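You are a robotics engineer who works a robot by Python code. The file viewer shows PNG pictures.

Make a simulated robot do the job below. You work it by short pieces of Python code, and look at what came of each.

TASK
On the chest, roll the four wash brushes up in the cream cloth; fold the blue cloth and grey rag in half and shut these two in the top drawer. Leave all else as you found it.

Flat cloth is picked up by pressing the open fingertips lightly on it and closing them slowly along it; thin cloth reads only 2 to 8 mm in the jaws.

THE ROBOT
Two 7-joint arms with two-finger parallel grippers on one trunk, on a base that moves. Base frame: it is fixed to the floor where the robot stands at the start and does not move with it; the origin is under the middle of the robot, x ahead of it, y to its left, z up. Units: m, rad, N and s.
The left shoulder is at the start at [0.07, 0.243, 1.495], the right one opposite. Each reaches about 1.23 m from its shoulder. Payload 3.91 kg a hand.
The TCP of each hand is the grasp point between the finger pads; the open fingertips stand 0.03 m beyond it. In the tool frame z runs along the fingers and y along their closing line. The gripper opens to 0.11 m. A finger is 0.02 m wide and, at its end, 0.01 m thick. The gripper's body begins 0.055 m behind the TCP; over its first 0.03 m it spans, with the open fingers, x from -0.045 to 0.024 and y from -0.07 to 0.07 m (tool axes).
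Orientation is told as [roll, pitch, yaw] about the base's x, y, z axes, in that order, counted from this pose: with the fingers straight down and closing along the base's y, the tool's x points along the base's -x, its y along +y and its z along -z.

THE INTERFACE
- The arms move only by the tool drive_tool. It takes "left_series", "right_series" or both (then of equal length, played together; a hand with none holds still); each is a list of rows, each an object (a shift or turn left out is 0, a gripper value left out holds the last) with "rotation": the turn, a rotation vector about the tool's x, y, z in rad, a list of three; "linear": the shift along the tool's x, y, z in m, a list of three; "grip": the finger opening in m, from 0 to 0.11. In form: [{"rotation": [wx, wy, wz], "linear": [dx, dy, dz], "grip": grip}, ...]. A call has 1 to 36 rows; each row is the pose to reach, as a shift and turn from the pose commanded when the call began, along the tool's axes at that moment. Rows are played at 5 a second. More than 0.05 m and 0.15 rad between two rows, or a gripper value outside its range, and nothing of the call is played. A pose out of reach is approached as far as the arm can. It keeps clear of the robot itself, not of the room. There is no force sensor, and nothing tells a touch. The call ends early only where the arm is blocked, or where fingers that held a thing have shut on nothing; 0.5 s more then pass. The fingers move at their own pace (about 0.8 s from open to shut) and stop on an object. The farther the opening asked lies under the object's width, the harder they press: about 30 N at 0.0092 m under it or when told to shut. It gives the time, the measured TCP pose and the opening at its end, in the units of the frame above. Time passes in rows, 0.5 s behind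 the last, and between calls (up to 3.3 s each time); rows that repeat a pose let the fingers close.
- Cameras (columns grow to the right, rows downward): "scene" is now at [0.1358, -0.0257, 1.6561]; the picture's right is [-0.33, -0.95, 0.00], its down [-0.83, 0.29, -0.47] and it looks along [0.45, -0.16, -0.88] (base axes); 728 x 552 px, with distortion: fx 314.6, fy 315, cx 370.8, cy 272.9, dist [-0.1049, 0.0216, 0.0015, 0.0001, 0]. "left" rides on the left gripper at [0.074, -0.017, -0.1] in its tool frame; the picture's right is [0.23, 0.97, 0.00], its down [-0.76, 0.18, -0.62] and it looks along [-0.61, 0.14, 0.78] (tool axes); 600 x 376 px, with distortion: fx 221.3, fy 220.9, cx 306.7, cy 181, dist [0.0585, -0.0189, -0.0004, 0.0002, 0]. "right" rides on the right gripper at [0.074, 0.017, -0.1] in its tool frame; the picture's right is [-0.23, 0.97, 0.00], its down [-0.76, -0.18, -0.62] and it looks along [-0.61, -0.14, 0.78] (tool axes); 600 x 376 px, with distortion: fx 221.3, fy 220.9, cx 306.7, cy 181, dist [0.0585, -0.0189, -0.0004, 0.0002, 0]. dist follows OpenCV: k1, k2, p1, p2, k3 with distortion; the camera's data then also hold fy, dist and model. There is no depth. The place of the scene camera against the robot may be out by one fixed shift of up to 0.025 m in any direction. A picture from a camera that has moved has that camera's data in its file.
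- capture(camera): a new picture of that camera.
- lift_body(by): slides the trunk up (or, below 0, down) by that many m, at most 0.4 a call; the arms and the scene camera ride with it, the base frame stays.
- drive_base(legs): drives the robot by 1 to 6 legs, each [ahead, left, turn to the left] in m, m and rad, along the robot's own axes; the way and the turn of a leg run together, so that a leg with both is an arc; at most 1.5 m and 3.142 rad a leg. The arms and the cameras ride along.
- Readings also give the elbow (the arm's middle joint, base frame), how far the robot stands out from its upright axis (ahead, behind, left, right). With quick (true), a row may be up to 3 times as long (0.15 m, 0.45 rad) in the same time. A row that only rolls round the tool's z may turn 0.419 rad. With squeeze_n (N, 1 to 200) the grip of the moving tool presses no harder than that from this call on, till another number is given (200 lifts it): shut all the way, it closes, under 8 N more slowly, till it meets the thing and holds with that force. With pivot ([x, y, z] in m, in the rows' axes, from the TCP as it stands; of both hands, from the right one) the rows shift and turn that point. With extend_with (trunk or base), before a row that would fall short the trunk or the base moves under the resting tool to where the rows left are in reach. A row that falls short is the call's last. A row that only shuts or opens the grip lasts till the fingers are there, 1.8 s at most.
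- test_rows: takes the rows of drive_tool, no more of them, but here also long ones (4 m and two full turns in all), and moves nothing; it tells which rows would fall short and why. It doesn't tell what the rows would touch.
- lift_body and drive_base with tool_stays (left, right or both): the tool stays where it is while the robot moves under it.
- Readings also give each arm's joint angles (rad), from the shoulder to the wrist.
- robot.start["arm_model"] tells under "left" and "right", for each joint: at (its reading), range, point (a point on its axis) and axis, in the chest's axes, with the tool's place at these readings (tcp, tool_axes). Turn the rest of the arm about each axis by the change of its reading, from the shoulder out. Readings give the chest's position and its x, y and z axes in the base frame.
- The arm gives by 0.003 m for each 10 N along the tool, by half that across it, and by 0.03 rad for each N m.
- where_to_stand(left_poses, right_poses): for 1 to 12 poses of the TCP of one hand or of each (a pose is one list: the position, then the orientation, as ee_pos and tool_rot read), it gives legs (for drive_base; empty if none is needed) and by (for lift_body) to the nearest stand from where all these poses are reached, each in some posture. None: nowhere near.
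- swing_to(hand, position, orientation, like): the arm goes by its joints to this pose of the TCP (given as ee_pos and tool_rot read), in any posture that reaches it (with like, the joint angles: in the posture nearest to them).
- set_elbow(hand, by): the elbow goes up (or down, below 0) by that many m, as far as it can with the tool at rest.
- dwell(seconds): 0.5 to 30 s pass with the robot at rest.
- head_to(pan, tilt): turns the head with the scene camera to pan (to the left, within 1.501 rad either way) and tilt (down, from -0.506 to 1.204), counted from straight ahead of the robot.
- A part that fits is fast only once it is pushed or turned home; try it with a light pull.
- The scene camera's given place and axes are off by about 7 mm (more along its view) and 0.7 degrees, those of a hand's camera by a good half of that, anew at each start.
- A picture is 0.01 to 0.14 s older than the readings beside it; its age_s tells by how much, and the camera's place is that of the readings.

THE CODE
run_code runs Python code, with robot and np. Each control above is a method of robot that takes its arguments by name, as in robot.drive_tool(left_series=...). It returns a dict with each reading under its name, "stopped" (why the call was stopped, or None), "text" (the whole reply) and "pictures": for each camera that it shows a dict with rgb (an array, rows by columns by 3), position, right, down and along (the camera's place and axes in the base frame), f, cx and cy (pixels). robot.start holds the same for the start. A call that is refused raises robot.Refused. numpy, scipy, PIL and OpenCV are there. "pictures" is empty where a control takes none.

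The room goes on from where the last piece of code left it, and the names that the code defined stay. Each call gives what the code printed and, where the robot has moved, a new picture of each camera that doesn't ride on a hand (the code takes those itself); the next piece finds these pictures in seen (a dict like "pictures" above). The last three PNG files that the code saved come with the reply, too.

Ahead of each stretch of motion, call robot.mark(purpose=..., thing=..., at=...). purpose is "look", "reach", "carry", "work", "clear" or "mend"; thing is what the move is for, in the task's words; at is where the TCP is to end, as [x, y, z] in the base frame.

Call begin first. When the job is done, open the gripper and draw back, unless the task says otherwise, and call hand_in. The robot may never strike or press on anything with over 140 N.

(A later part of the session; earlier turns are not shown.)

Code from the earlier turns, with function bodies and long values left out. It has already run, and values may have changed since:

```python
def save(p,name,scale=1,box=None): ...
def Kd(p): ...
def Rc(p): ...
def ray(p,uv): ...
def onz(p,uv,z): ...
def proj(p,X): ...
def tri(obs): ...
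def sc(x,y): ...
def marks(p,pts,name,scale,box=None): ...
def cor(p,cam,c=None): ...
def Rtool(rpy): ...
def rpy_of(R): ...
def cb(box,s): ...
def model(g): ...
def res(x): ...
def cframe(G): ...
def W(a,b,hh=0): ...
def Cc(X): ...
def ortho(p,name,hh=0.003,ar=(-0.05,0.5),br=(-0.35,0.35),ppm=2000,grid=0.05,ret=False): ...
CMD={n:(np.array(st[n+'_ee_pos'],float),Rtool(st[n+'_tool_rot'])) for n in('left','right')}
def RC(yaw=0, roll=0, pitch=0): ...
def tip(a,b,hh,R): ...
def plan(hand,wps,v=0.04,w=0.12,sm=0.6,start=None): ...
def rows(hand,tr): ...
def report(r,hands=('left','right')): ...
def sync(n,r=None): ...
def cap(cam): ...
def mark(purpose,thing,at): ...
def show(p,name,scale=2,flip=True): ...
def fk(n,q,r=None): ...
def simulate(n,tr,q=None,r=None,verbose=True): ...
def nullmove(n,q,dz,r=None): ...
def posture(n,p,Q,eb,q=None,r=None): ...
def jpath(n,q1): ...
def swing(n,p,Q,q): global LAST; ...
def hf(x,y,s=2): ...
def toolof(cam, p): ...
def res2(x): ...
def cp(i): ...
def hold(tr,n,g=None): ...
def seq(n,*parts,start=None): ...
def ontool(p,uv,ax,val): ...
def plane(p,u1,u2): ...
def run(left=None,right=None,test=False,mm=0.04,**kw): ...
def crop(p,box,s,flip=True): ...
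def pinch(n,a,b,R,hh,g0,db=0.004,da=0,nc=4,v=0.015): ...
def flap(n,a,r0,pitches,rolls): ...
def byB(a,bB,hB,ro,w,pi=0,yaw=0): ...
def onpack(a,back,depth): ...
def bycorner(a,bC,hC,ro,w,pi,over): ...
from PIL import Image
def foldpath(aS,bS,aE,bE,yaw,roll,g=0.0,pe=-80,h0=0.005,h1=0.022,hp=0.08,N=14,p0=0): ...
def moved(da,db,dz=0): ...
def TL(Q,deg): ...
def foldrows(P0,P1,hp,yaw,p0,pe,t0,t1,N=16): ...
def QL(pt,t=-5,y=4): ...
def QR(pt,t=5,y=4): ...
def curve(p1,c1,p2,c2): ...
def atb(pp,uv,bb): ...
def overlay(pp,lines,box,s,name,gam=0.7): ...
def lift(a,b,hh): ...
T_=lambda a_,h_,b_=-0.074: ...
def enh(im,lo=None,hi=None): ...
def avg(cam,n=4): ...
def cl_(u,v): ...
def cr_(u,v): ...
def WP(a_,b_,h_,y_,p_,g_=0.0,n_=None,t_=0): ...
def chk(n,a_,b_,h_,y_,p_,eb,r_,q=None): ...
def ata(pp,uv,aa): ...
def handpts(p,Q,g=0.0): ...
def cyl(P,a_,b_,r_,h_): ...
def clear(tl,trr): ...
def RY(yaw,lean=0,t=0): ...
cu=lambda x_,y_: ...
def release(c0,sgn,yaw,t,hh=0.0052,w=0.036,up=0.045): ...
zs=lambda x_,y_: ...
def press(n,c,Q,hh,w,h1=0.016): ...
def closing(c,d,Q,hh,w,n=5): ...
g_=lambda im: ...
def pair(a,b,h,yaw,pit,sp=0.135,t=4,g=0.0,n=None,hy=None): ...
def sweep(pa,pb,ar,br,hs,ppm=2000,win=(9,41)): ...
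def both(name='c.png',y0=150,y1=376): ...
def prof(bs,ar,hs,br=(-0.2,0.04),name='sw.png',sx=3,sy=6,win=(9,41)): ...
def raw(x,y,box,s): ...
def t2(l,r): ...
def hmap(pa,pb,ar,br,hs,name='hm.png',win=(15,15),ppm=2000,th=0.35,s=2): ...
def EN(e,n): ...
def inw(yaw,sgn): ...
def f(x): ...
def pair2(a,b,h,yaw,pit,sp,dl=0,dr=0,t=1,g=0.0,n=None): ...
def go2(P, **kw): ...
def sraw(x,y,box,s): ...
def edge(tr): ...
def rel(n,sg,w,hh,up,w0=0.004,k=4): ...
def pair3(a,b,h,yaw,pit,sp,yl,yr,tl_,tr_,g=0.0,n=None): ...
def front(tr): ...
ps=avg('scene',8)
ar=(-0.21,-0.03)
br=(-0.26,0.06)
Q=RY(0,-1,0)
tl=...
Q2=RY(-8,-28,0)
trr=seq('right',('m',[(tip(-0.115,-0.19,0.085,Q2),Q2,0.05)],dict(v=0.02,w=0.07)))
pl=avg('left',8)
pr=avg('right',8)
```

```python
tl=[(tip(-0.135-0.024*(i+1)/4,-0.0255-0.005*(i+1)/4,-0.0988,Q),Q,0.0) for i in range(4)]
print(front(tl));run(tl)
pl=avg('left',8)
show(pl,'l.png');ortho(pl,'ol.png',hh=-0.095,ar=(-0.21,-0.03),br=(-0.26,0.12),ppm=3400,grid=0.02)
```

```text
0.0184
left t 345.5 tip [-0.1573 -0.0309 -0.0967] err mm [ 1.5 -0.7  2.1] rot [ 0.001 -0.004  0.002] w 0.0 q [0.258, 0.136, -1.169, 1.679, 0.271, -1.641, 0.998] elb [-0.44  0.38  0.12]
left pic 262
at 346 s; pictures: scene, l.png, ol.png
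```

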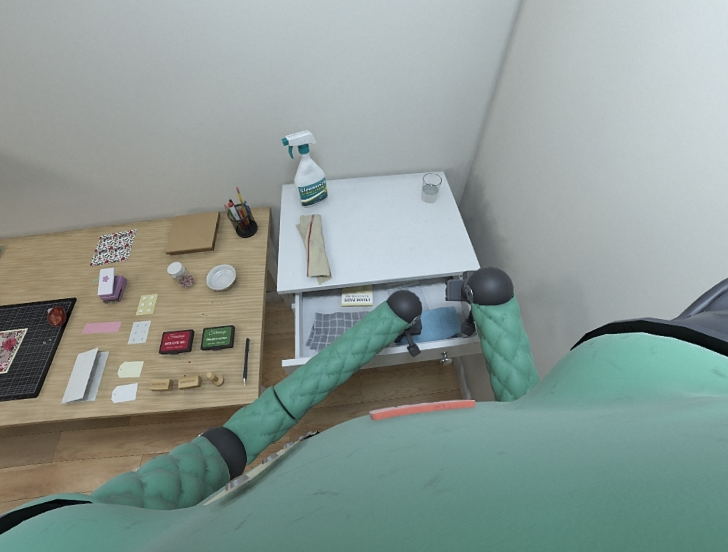

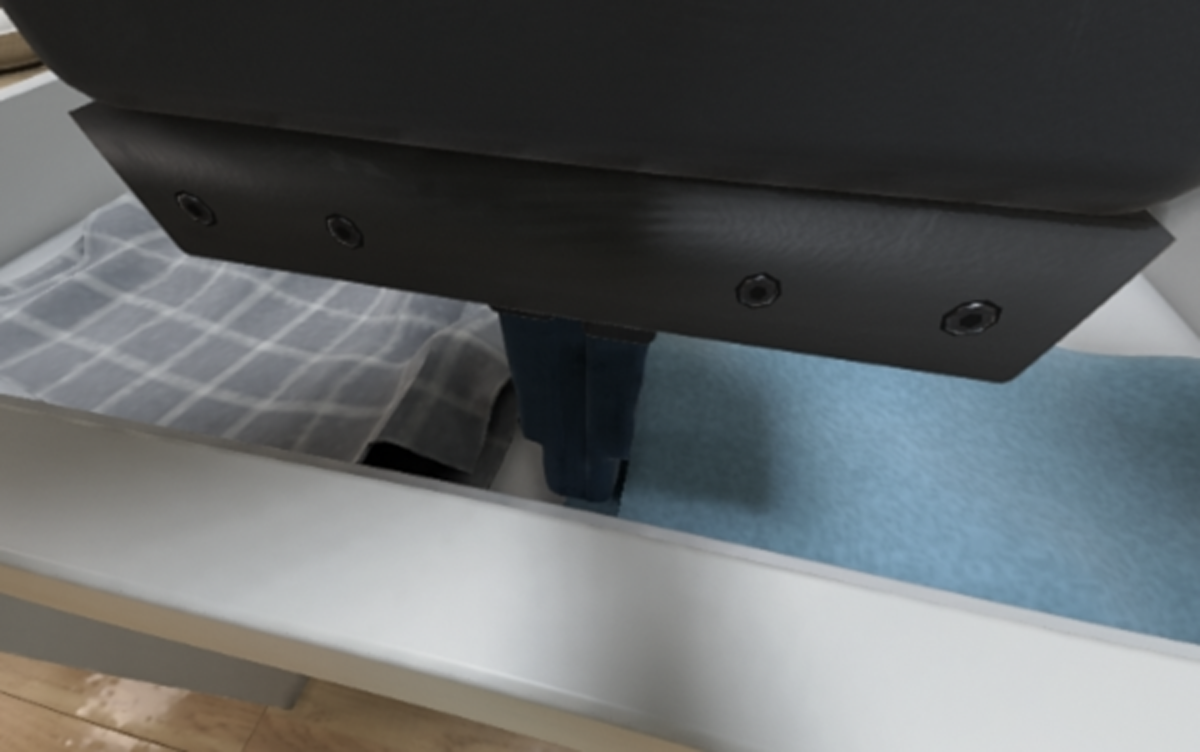

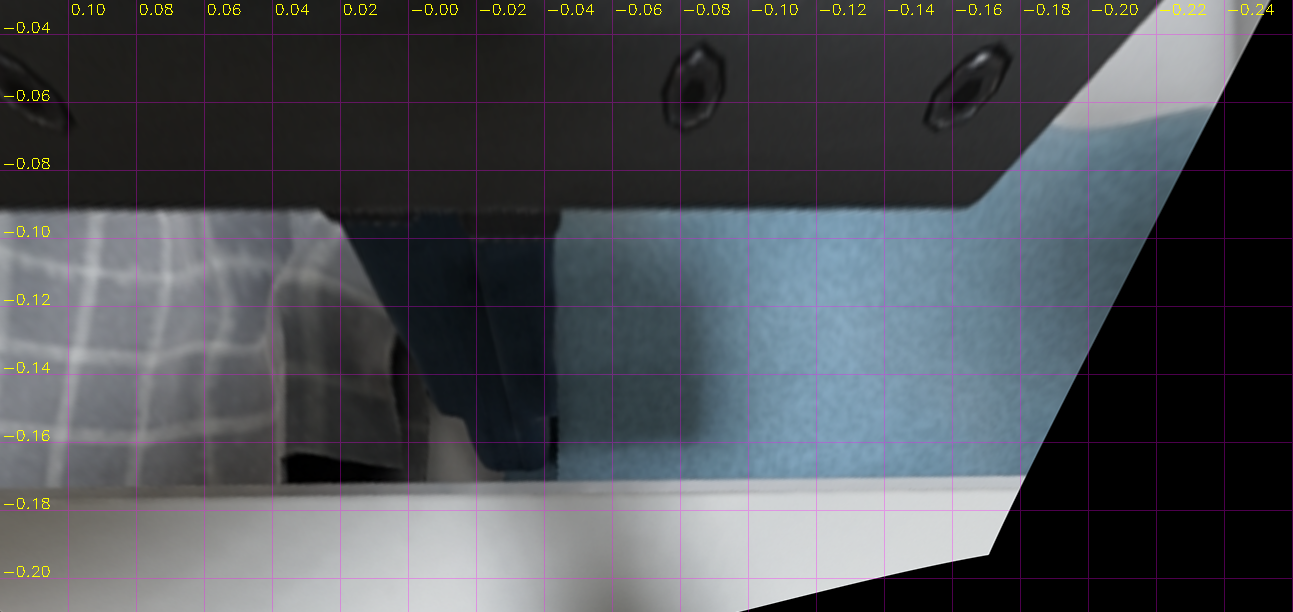

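```python
Q3=RY(0,-5,0)
tl=seq('left',('m',[(tip(-0.158,-0.0295,-0.08,Q),Q,0.0,2),(tip(-0.15,-0.02,-0.03,Q),Q,0.0,2),(tip(-0.145,0.0,0.02,Q3),Q3,0.03,2)]))
print(front(tl));clear(tl,[(*CMD['right'],0.05)])
mark('clear','blue cloth',tl[-1][0]);run(tl)
pl=avg('left',8);ps=avg('scene',8)
show(pl,'l.png');ortho(pl,'ol.png',hh=-0.095,ar=(-0.22,-0.02),br=(-0.26,0.26),ppm=2600,grid=0.02)
ortho(ps,'os.png',hh=-0.095,ar=(-0.22,-0.02),br=(-0.26,0.26),ppm=2600,grid=0.02)
```

```text
0.0238
{'glass': np.float64(0.396), 'bottle': np.float64(0.447), 'hands': np.float64(0.05)}
left t 347.2 tip [-0.1446  0.0007  0.0199] err mm [ 0.7  0.6 -0.1] rot [-0.002  0.004  0.001] w 0.0295 q [0.309, 0.188, -1.134, 1.918, 0.298, -1.815, 1.025] elb [-0.42  0.42  0.13]
left pic 263
scene pic 264
at 347 s; pictures: scene, l.png, ol.png, os.png
```

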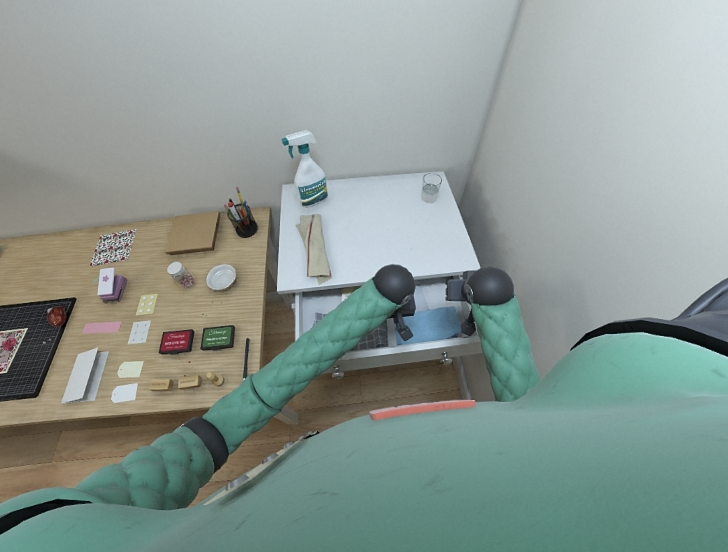

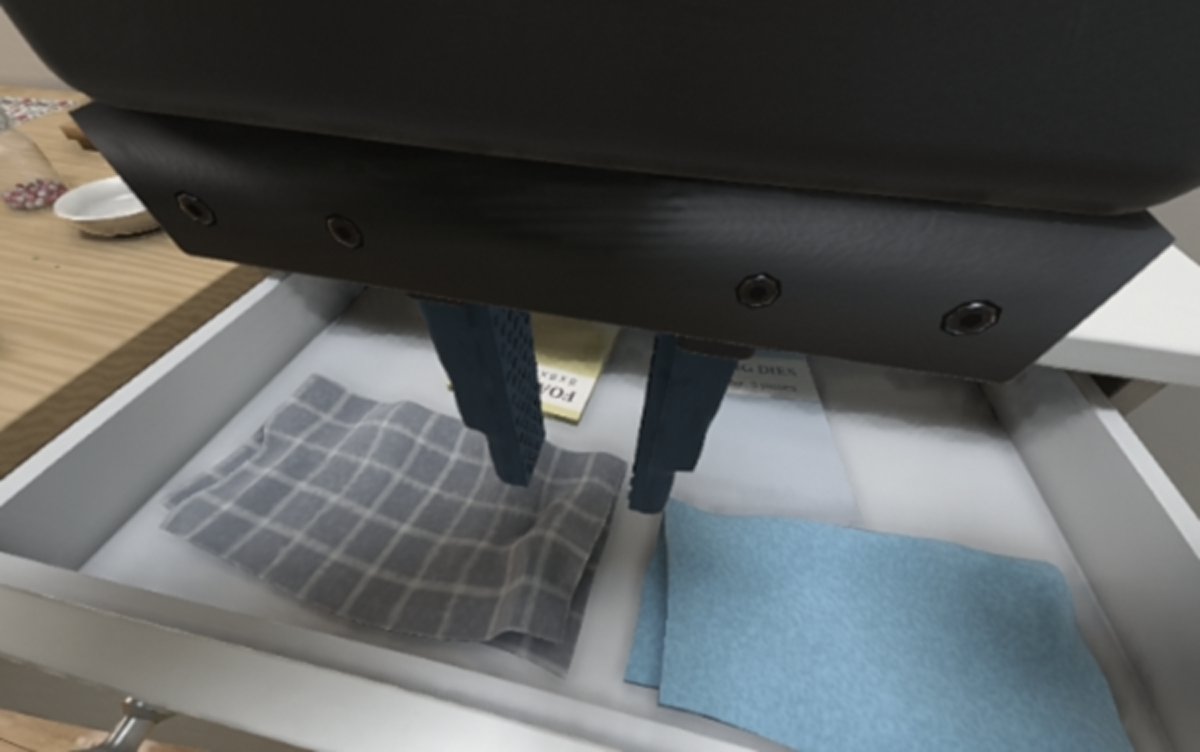

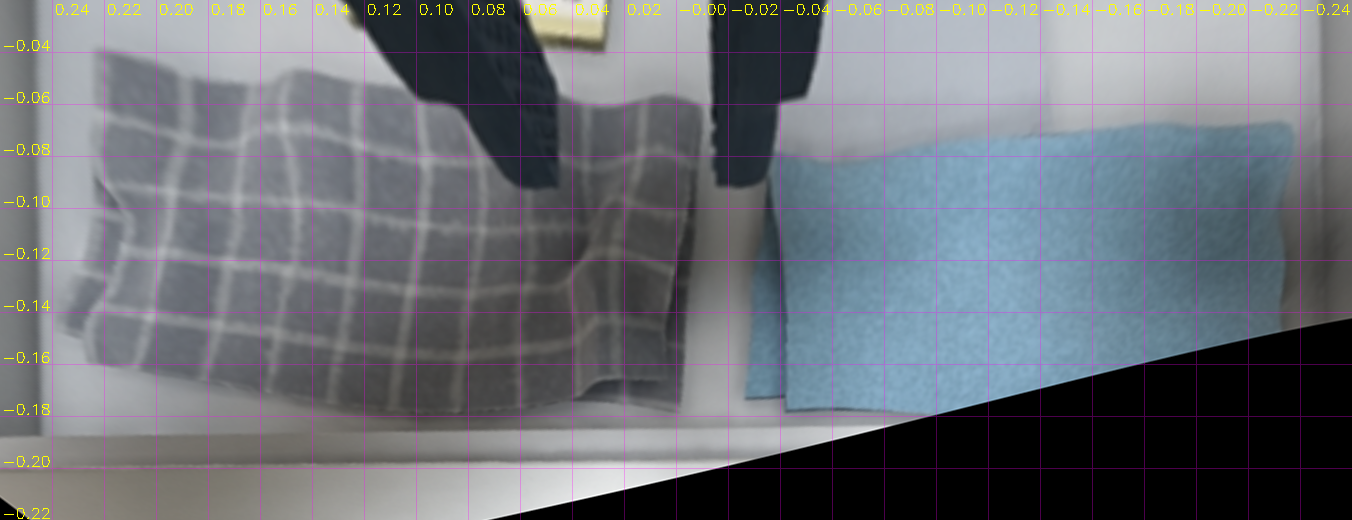

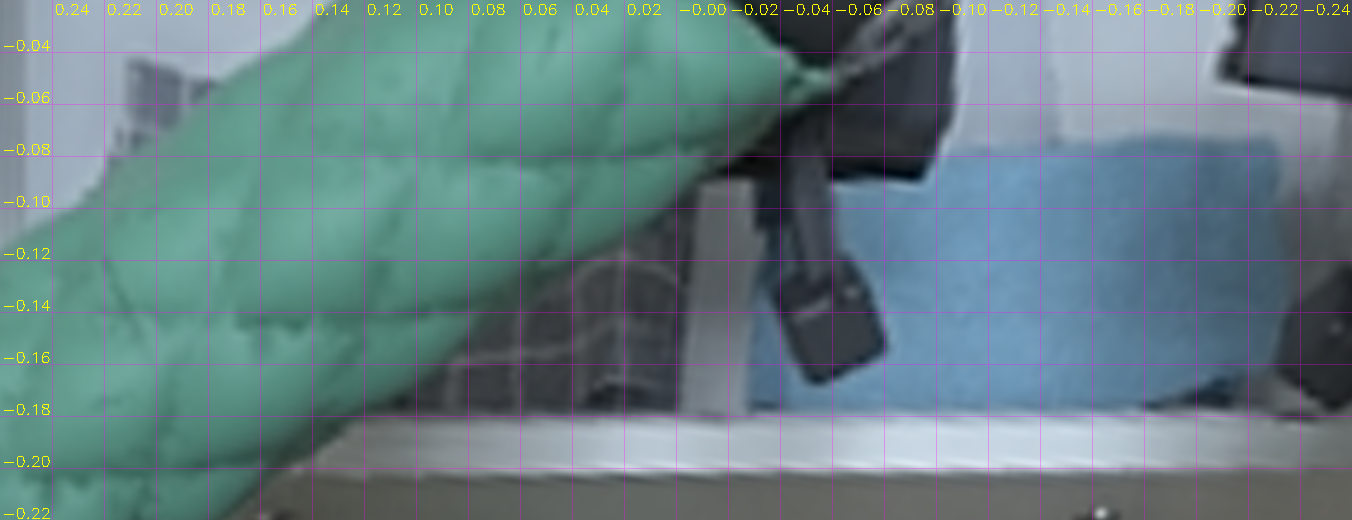

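```python
Qk=RC(pitch=-50);Qm=RC(pitch=-35)
tl=seq('left',('m',[(tip(-0.235,0.11,0.025,Qm),Qm,0.055),(tip(-0.272,0.152,-0.04,Qk),Qk,0.055),(tip(-0.260,0.152,-0.066,Qk),Qk,0.055,1.5)],dict(v=0.035)))
tg=seq('left',('m',[(tip(-0.2373,0.152,-0.086,Qk),Qk,0.055,2)]),start=tl[-1])
tp=seq('left',('m',[(tip(-0.0073,0.152,-0.086,Qk),Qk,0.0)],dict(v=0.02)),start=tg[-1])
def front2(tr):
    m=9
    for x in tr:
        Pp=handpts(*x);m=min(m,np.hypot(np.maximum(np.abs(Pp[:,0]+0.2115)-0.0095,0),np.maximum(Pp[:,2]+0.02,0)).min())
    return round(m,4)
print(len(tl),front2(tl));run(tl+tg+tp,test=True)
for x in simulate('left',tl+tg+tp,verbose=False)[::3]: print(x[0].round(2),x[1].round(3),x[3].round(3))
print(Cc(ata(ps,sraw(0,0,(338,374),1),-0.247)) if False else ata(ps,np.array([338.3,374.5]),-0.247).round(3))
```

```text
10 0.0314
left sim end q [ 0.36  0.46 -1.29  1.72 -0.38 -1.04  1.34] elbow [-0.446  0.556  0.175] min b 0.451 min h 0.134 max err 0.0002 margin [1.22 0.67 1.17 0.31 2.16 0.26 1.54]
26 rows: every row is in reach
[ 0.28  0.26 -1.17  2.    0.2  -1.75  1.05] [-0.449  0.451  0.134] [-0.209  0.024  0.236]
[ 0.19  0.49 -1.3   2.19 -0.18 -1.54  1.16] [-0.528  0.554  0.156] [-0.336  0.095  0.211]
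[ 0.08  0.63 -1.39  2.13 -0.62 -1.28  1.38] [-0.598  0.61   0.184] [-0.426  0.144  0.119]
[ 0.07  0.63 -1.4   2.04 -0.7  -1.21  1.46] [-0.602  0.609  0.184] [-0.429  0.152  0.075]
[ 0.1   0.61 -1.39  1.98 -0.68 -1.17  1.47] [-0.589  0.601  0.179] [-0.406  0.152  0.055]
[ 0.16  0.58 -1.36  1.93 -0.6  -1.14  1.43] [-0.554  0.592  0.175] [-0.348  0.152  0.055]
[ 0.23  0.54 -1.33  1.88 -0.52 -1.11  1.4 ] [-0.519  0.582  0.173] [-0.291  0.152  0.055]
[ 0.29  0.51 -1.31  1.81 -0.45 -1.08  1.37] [-0.482  0.57   0.173] [-0.233  0.152  0.055]
[ 0.35  0.47 -1.29  1.73 -0.38 -1.04  1.34] [-0.449  0.557  0.175] [-0.18   0.152  0.055]
[-0.247  0.15  -0.087]
at 347 s; pictures: scene
```

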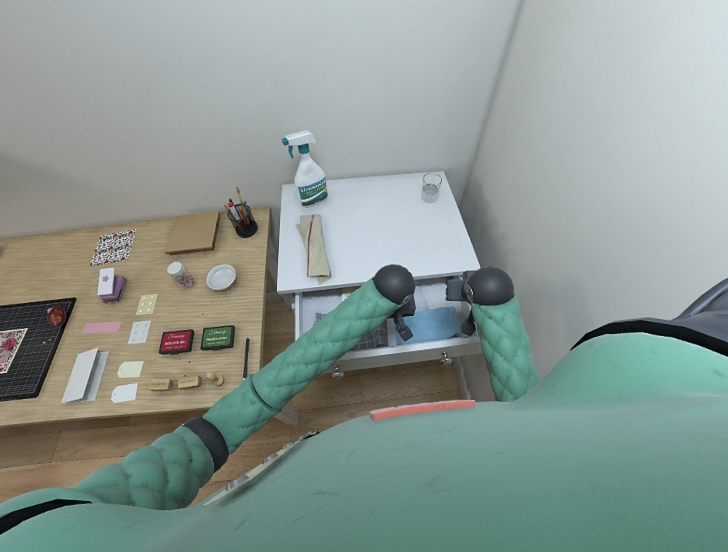

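```python
mark('reach','top drawer',tg[-1][0]);run(tl)
pl=avg('left',4);ps=avg('scene',8)
show(pl,'l.png');ortho(ps,'os.png',hh=-0.095,ar=(-0.24,0.02),br=(-0.28,0.28),ppm=2400,grid=0.02)
print(proj(pl,W(-0.247,0.151,-0.077)),hf(600,376))
```

```text
left t 350.1 tip [-0.2595  0.1526 -0.0664] err mm [ 0.6  0.5 -0.4] rot [-0.003 -0.001  0.002] w 0.0545 q [0.072, 0.632, -1.401, 2.042, -0.709, -1.216, 1.461] elb [-0.6   0.61  0.18]
left pic 265
scene pic 266
[[305.1636 128.5134]] (299.25, 187.25)
at 350 s; pictures: scene, l.png, os.png
```

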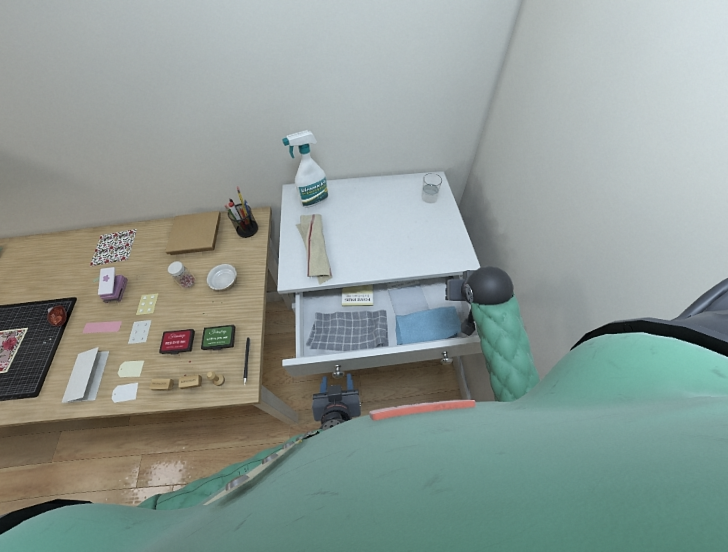

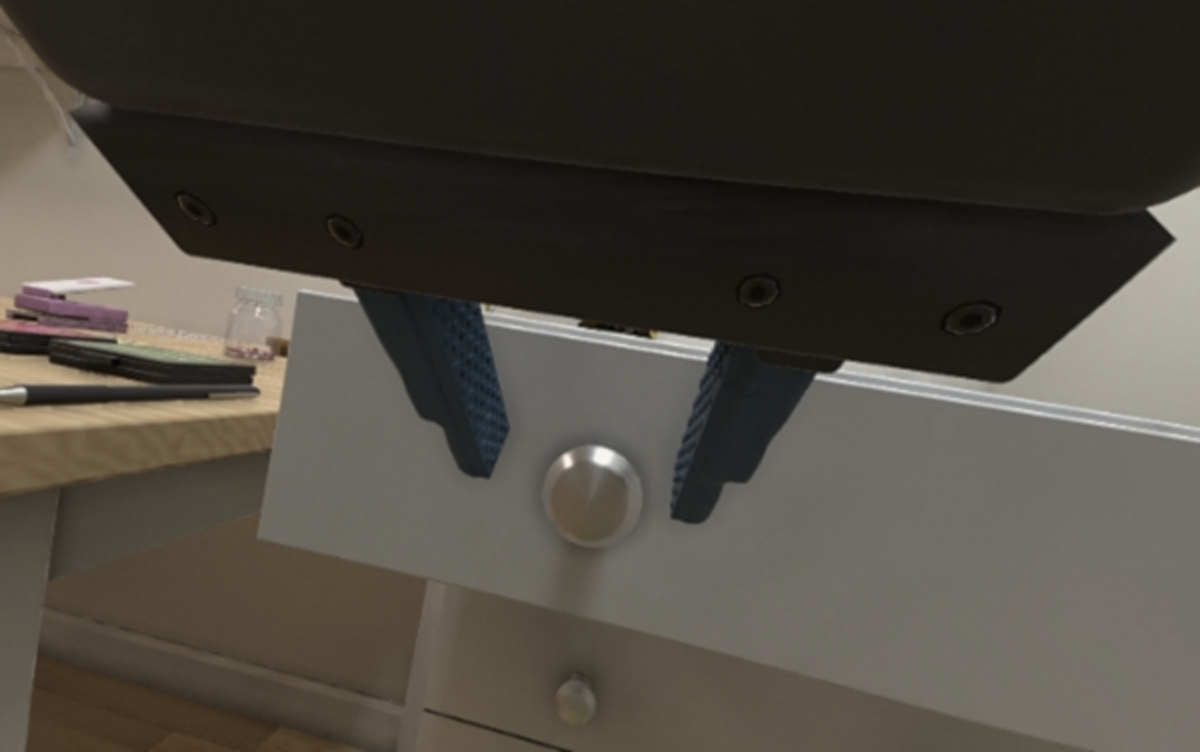

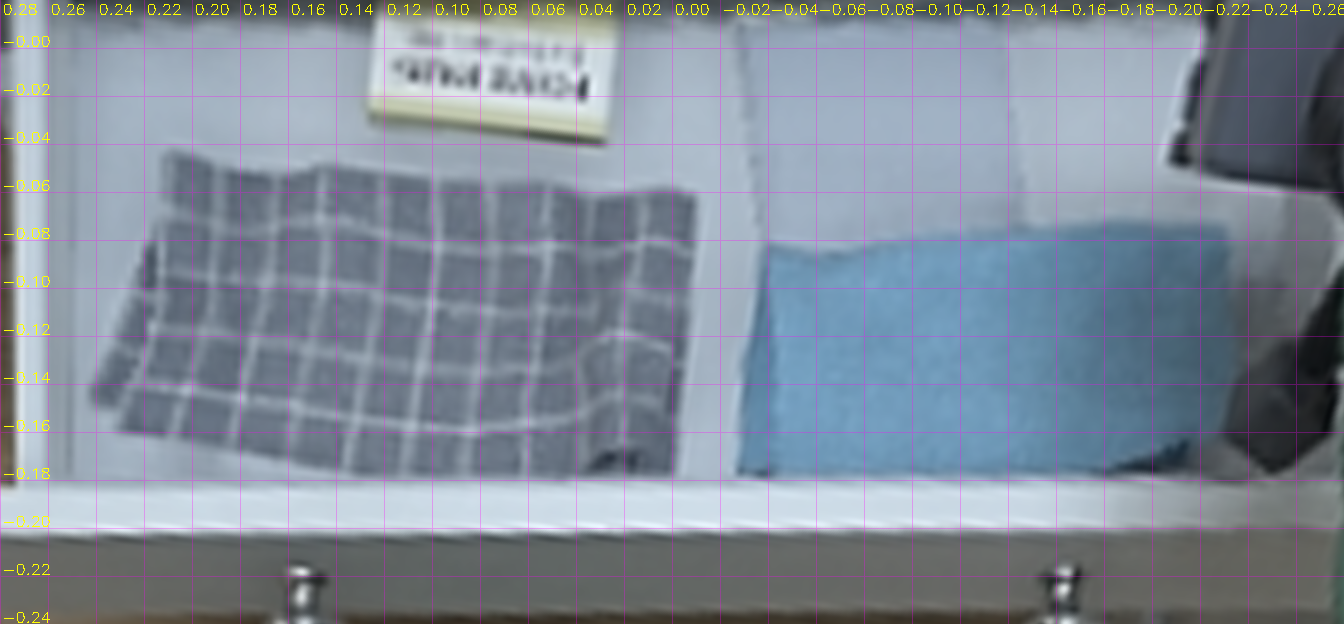

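```python
tg=seq('left',('m',[(tip(-0.2373,0.1515,-0.086,Qk),Qk,0.05,2)]),('h',1,0.026))
run(tg)
tp=seq('left',('m',[(tip(-0.225,0.1515,-0.086,Qk),Qk,0.022,1.5),(tip(-0.035,0.152,-0.086,Qk),Qk,0.022),(tip(-0.0063,0.152,-0.086,Qk),Qk,0.022,3.5)],dict(v=0.02)))
mark('work','top drawer',tp[-1][0]);run(tp)
pl=avg('left',4);ps=avg('scene',8);pr=avg('right',4)
show(pl,'l.png');show(pr,'r.png');Image.fromarray(np.asarray(enh(crop(ps,(260,120,510,340),5,False)))).save('s.png')
```

```text
left t 351.9 tip [-0.2364  0.1502 -0.0865] err mm [ 0.6 -1.3 -0.5] rot [-0.006 -0.     0.001] w 0.0342 q [0.099, 0.609, -1.396, 1.981, -0.688, -1.18, 1.477] elb [-0.59  0.6   0.18]
left t 355.5 tip [-0.0071  0.1521 -0.0864] err mm [-0.8  0.3 -0.4] rot [-0.005  0.003  0.004] w 0.0342 q [0.358, 0.468, -1.297, 1.735, -0.384, -1.045, 1.347] elb [-0.44  0.56  0.17]
left pic 267
scene pic 268
right pic 269
at 355 s; pictures: scene, l.png, r.png, s.png
```

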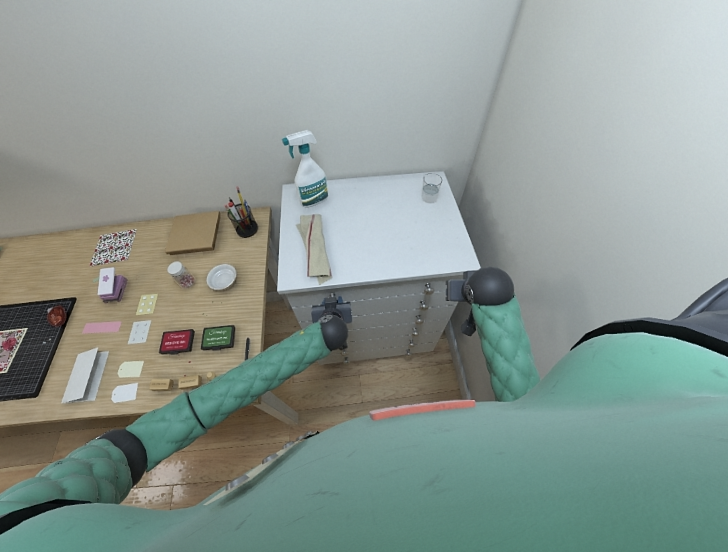

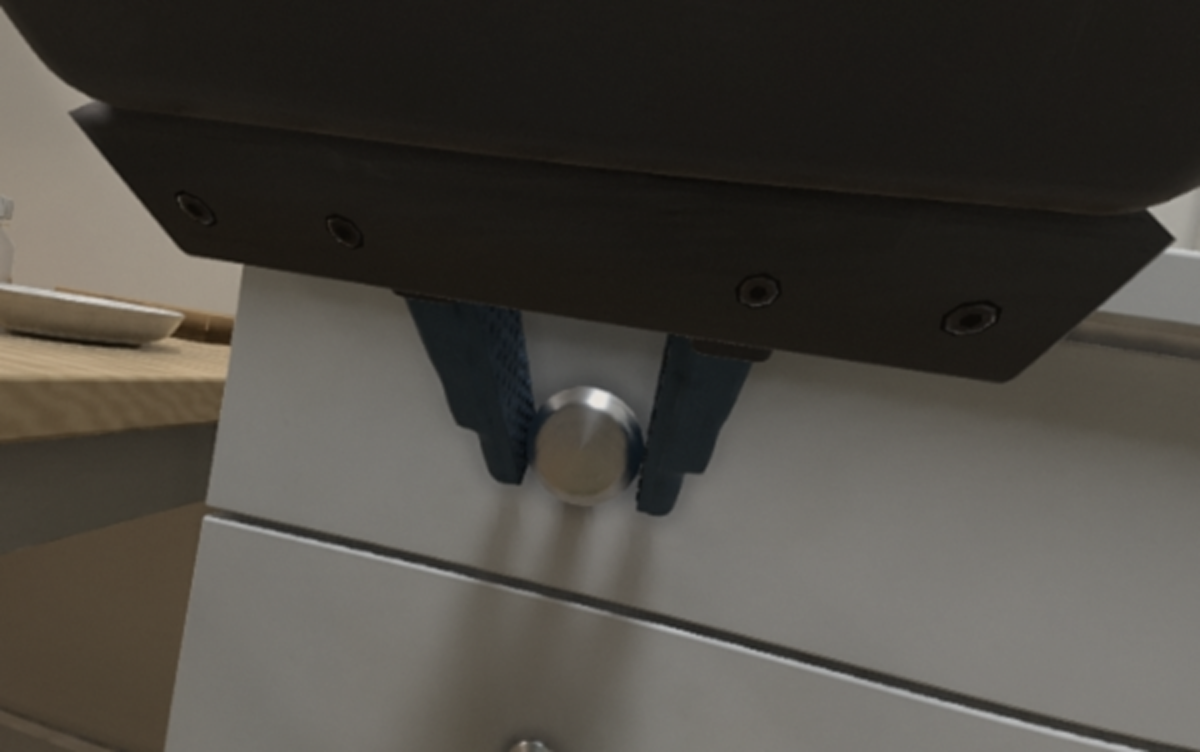

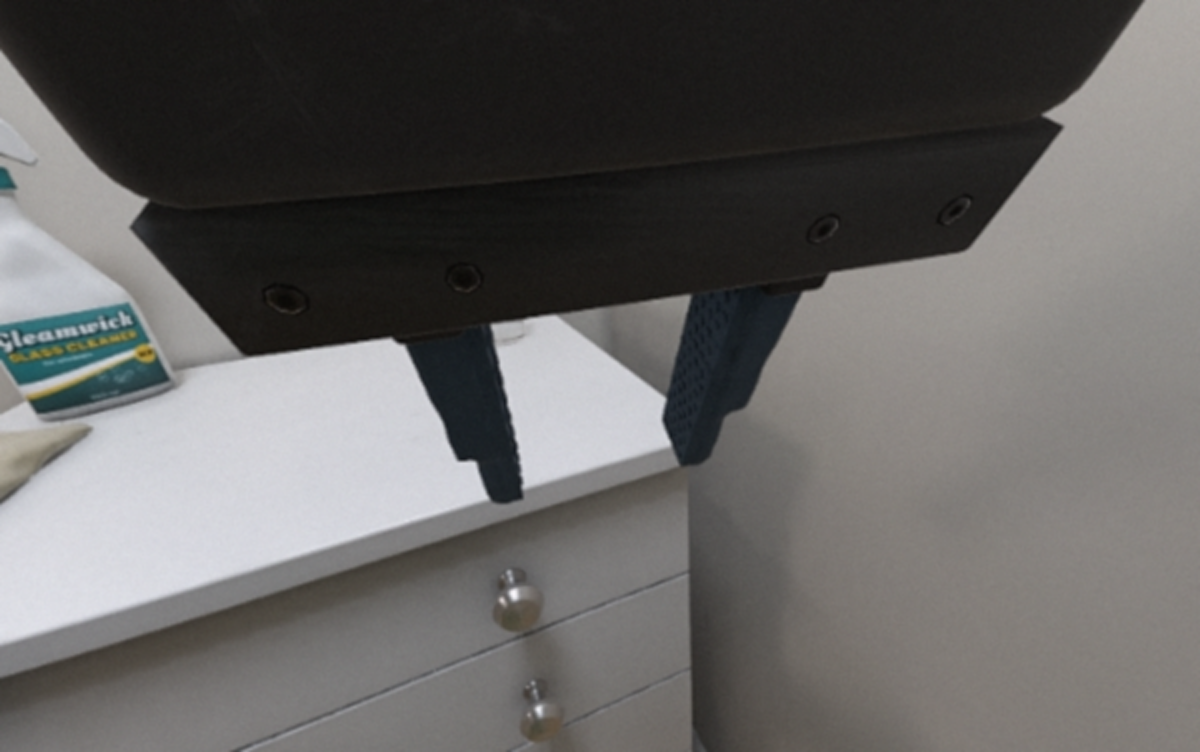

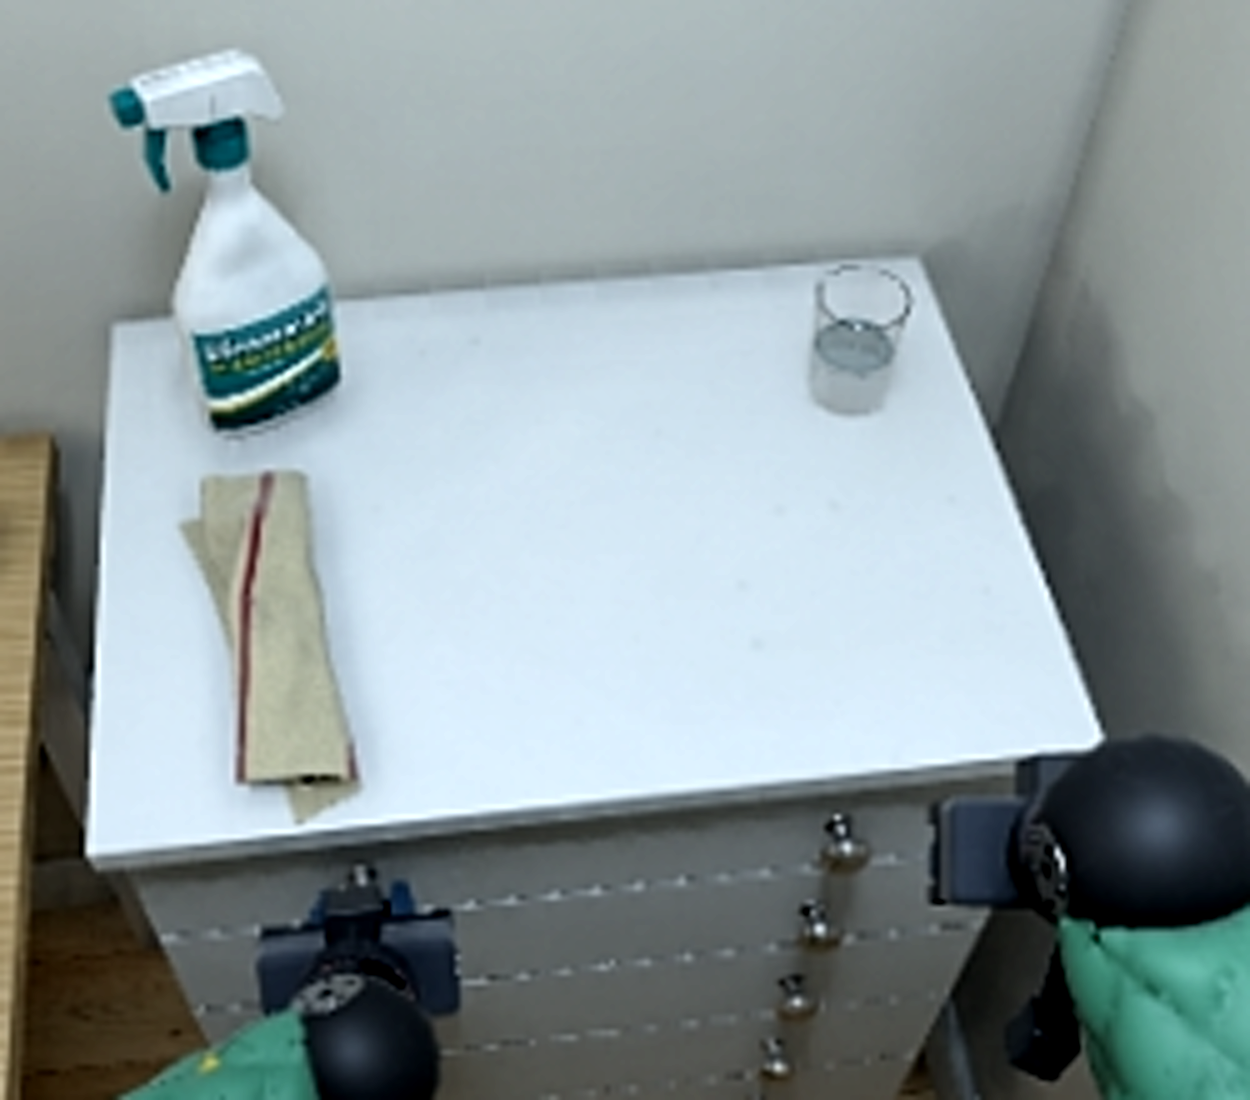

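```python
tl=[(tip(-0.0047,0.152,-0.086,Qk),Qk,0.022),(tip(-0.0047,0.152,-0.086,Qk),Qk,0.022),(tip(-0.0055,0.152,-0.086,Qk),Qk,0.06)]
Qe=RC(pitch=-42)
tl+=[tl[-1]]
tl+=seq('left',('m',[(tip(-0.04,0.152,-0.062,Qk),Qk,0.065,2),(tip(-0.15,0.17,0.07,Qe),Qe,0.07)],dict(v=0.035)),start=tl[-1])
mark('clear','top drawer',tl[-1][0]);run(tl)
pl=avg('left',4);ps=avg('scene',8);pr=avg('right',4)
show(pl,'l.png');show(pr,'r.png')
s0=robot.start['pictures']['scene']
Image.fromarray(np.hstack([np.asarray(s0['rgb']).astype(np.uint8),np.asarray(ps['rgb']).astype(np.uint8)])).save('s.png')
```

```text
left t 358.3 tip [-0.1496  0.1711  0.0697] err mm [ 0.6  1.1 -0.3] rot [-0.001  0.    -0.002] w 0.0691 q [0.305, 0.632, -1.295, 2.248, -0.222, -1.421, 1.211] elb [-0.49  0.63  0.21]
left pic 270
scene pic 271
right pic 272
at 358 s; pictures: scene, l.png, r.png, s.png
```

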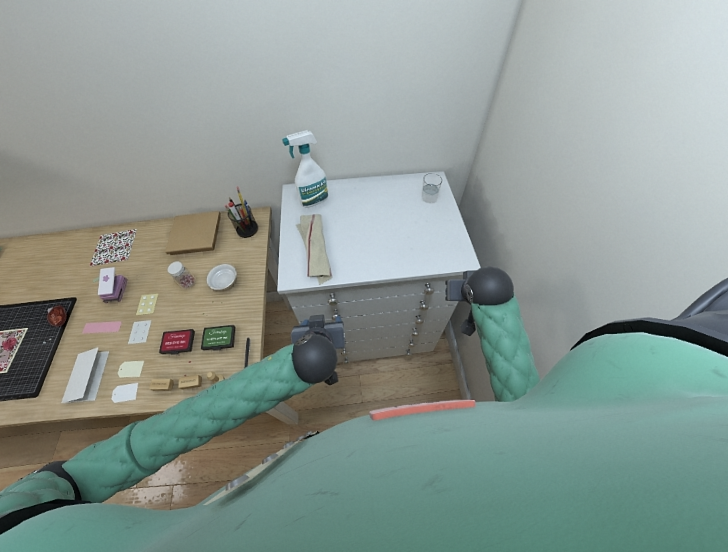

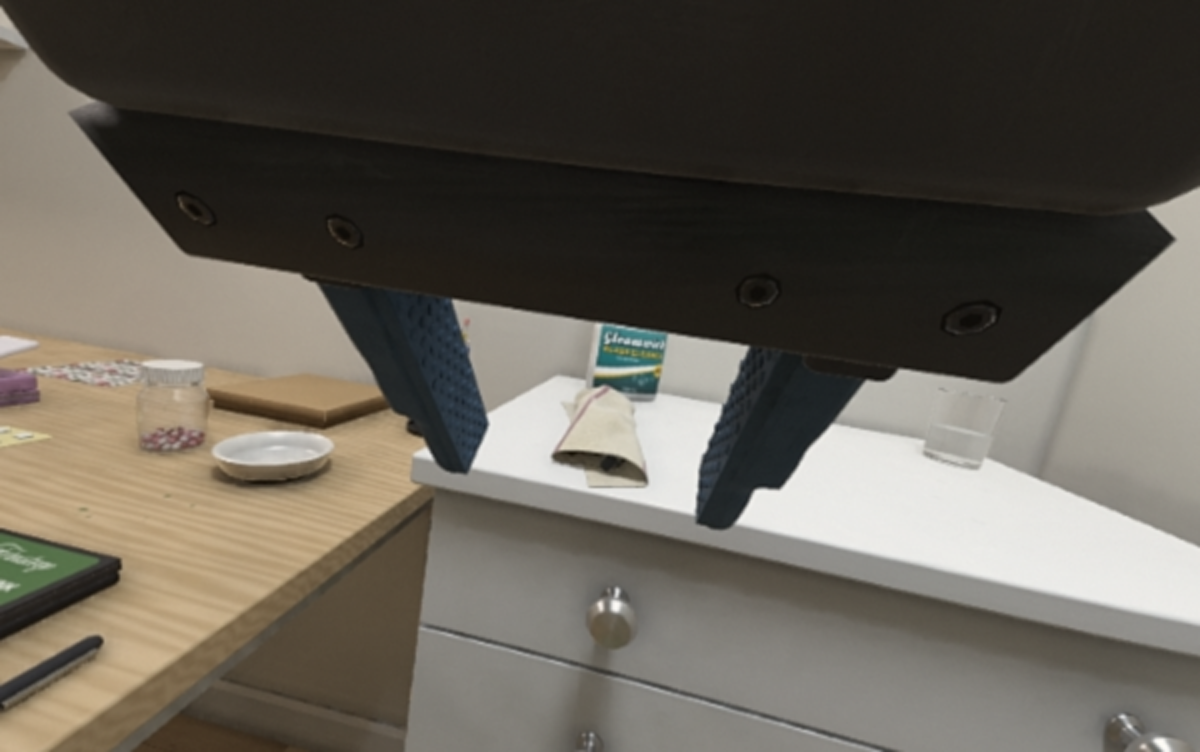

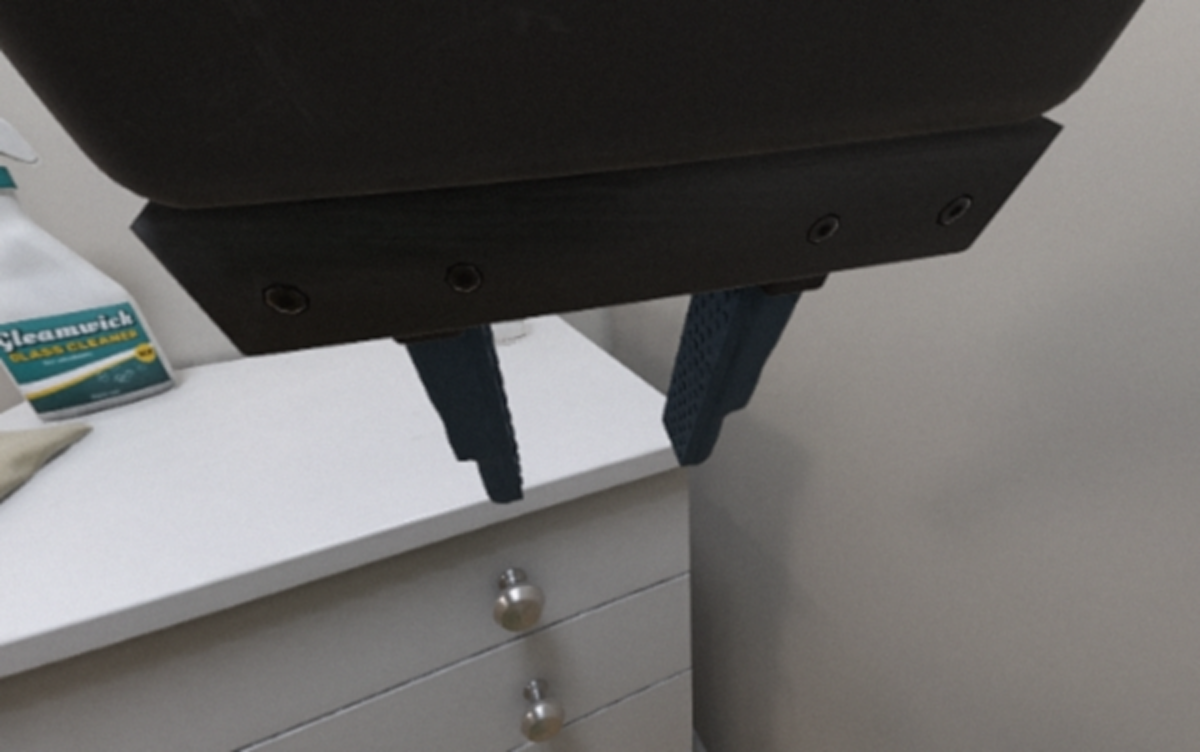

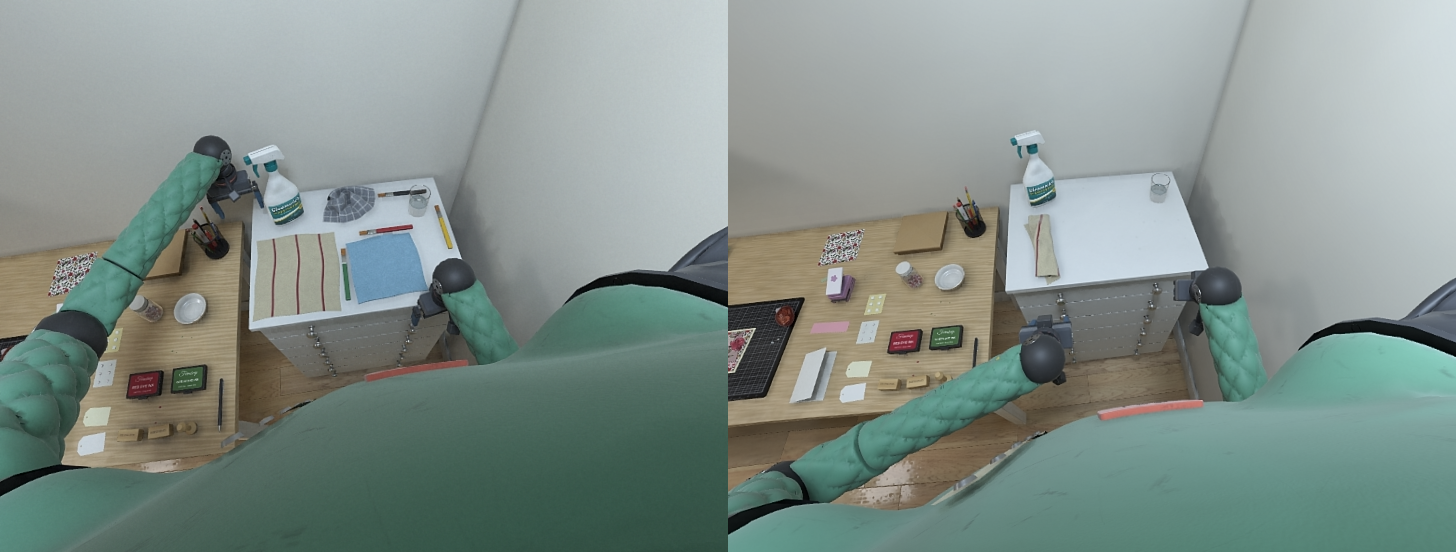

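Request:
hand_in()

```text
Handed in.
```

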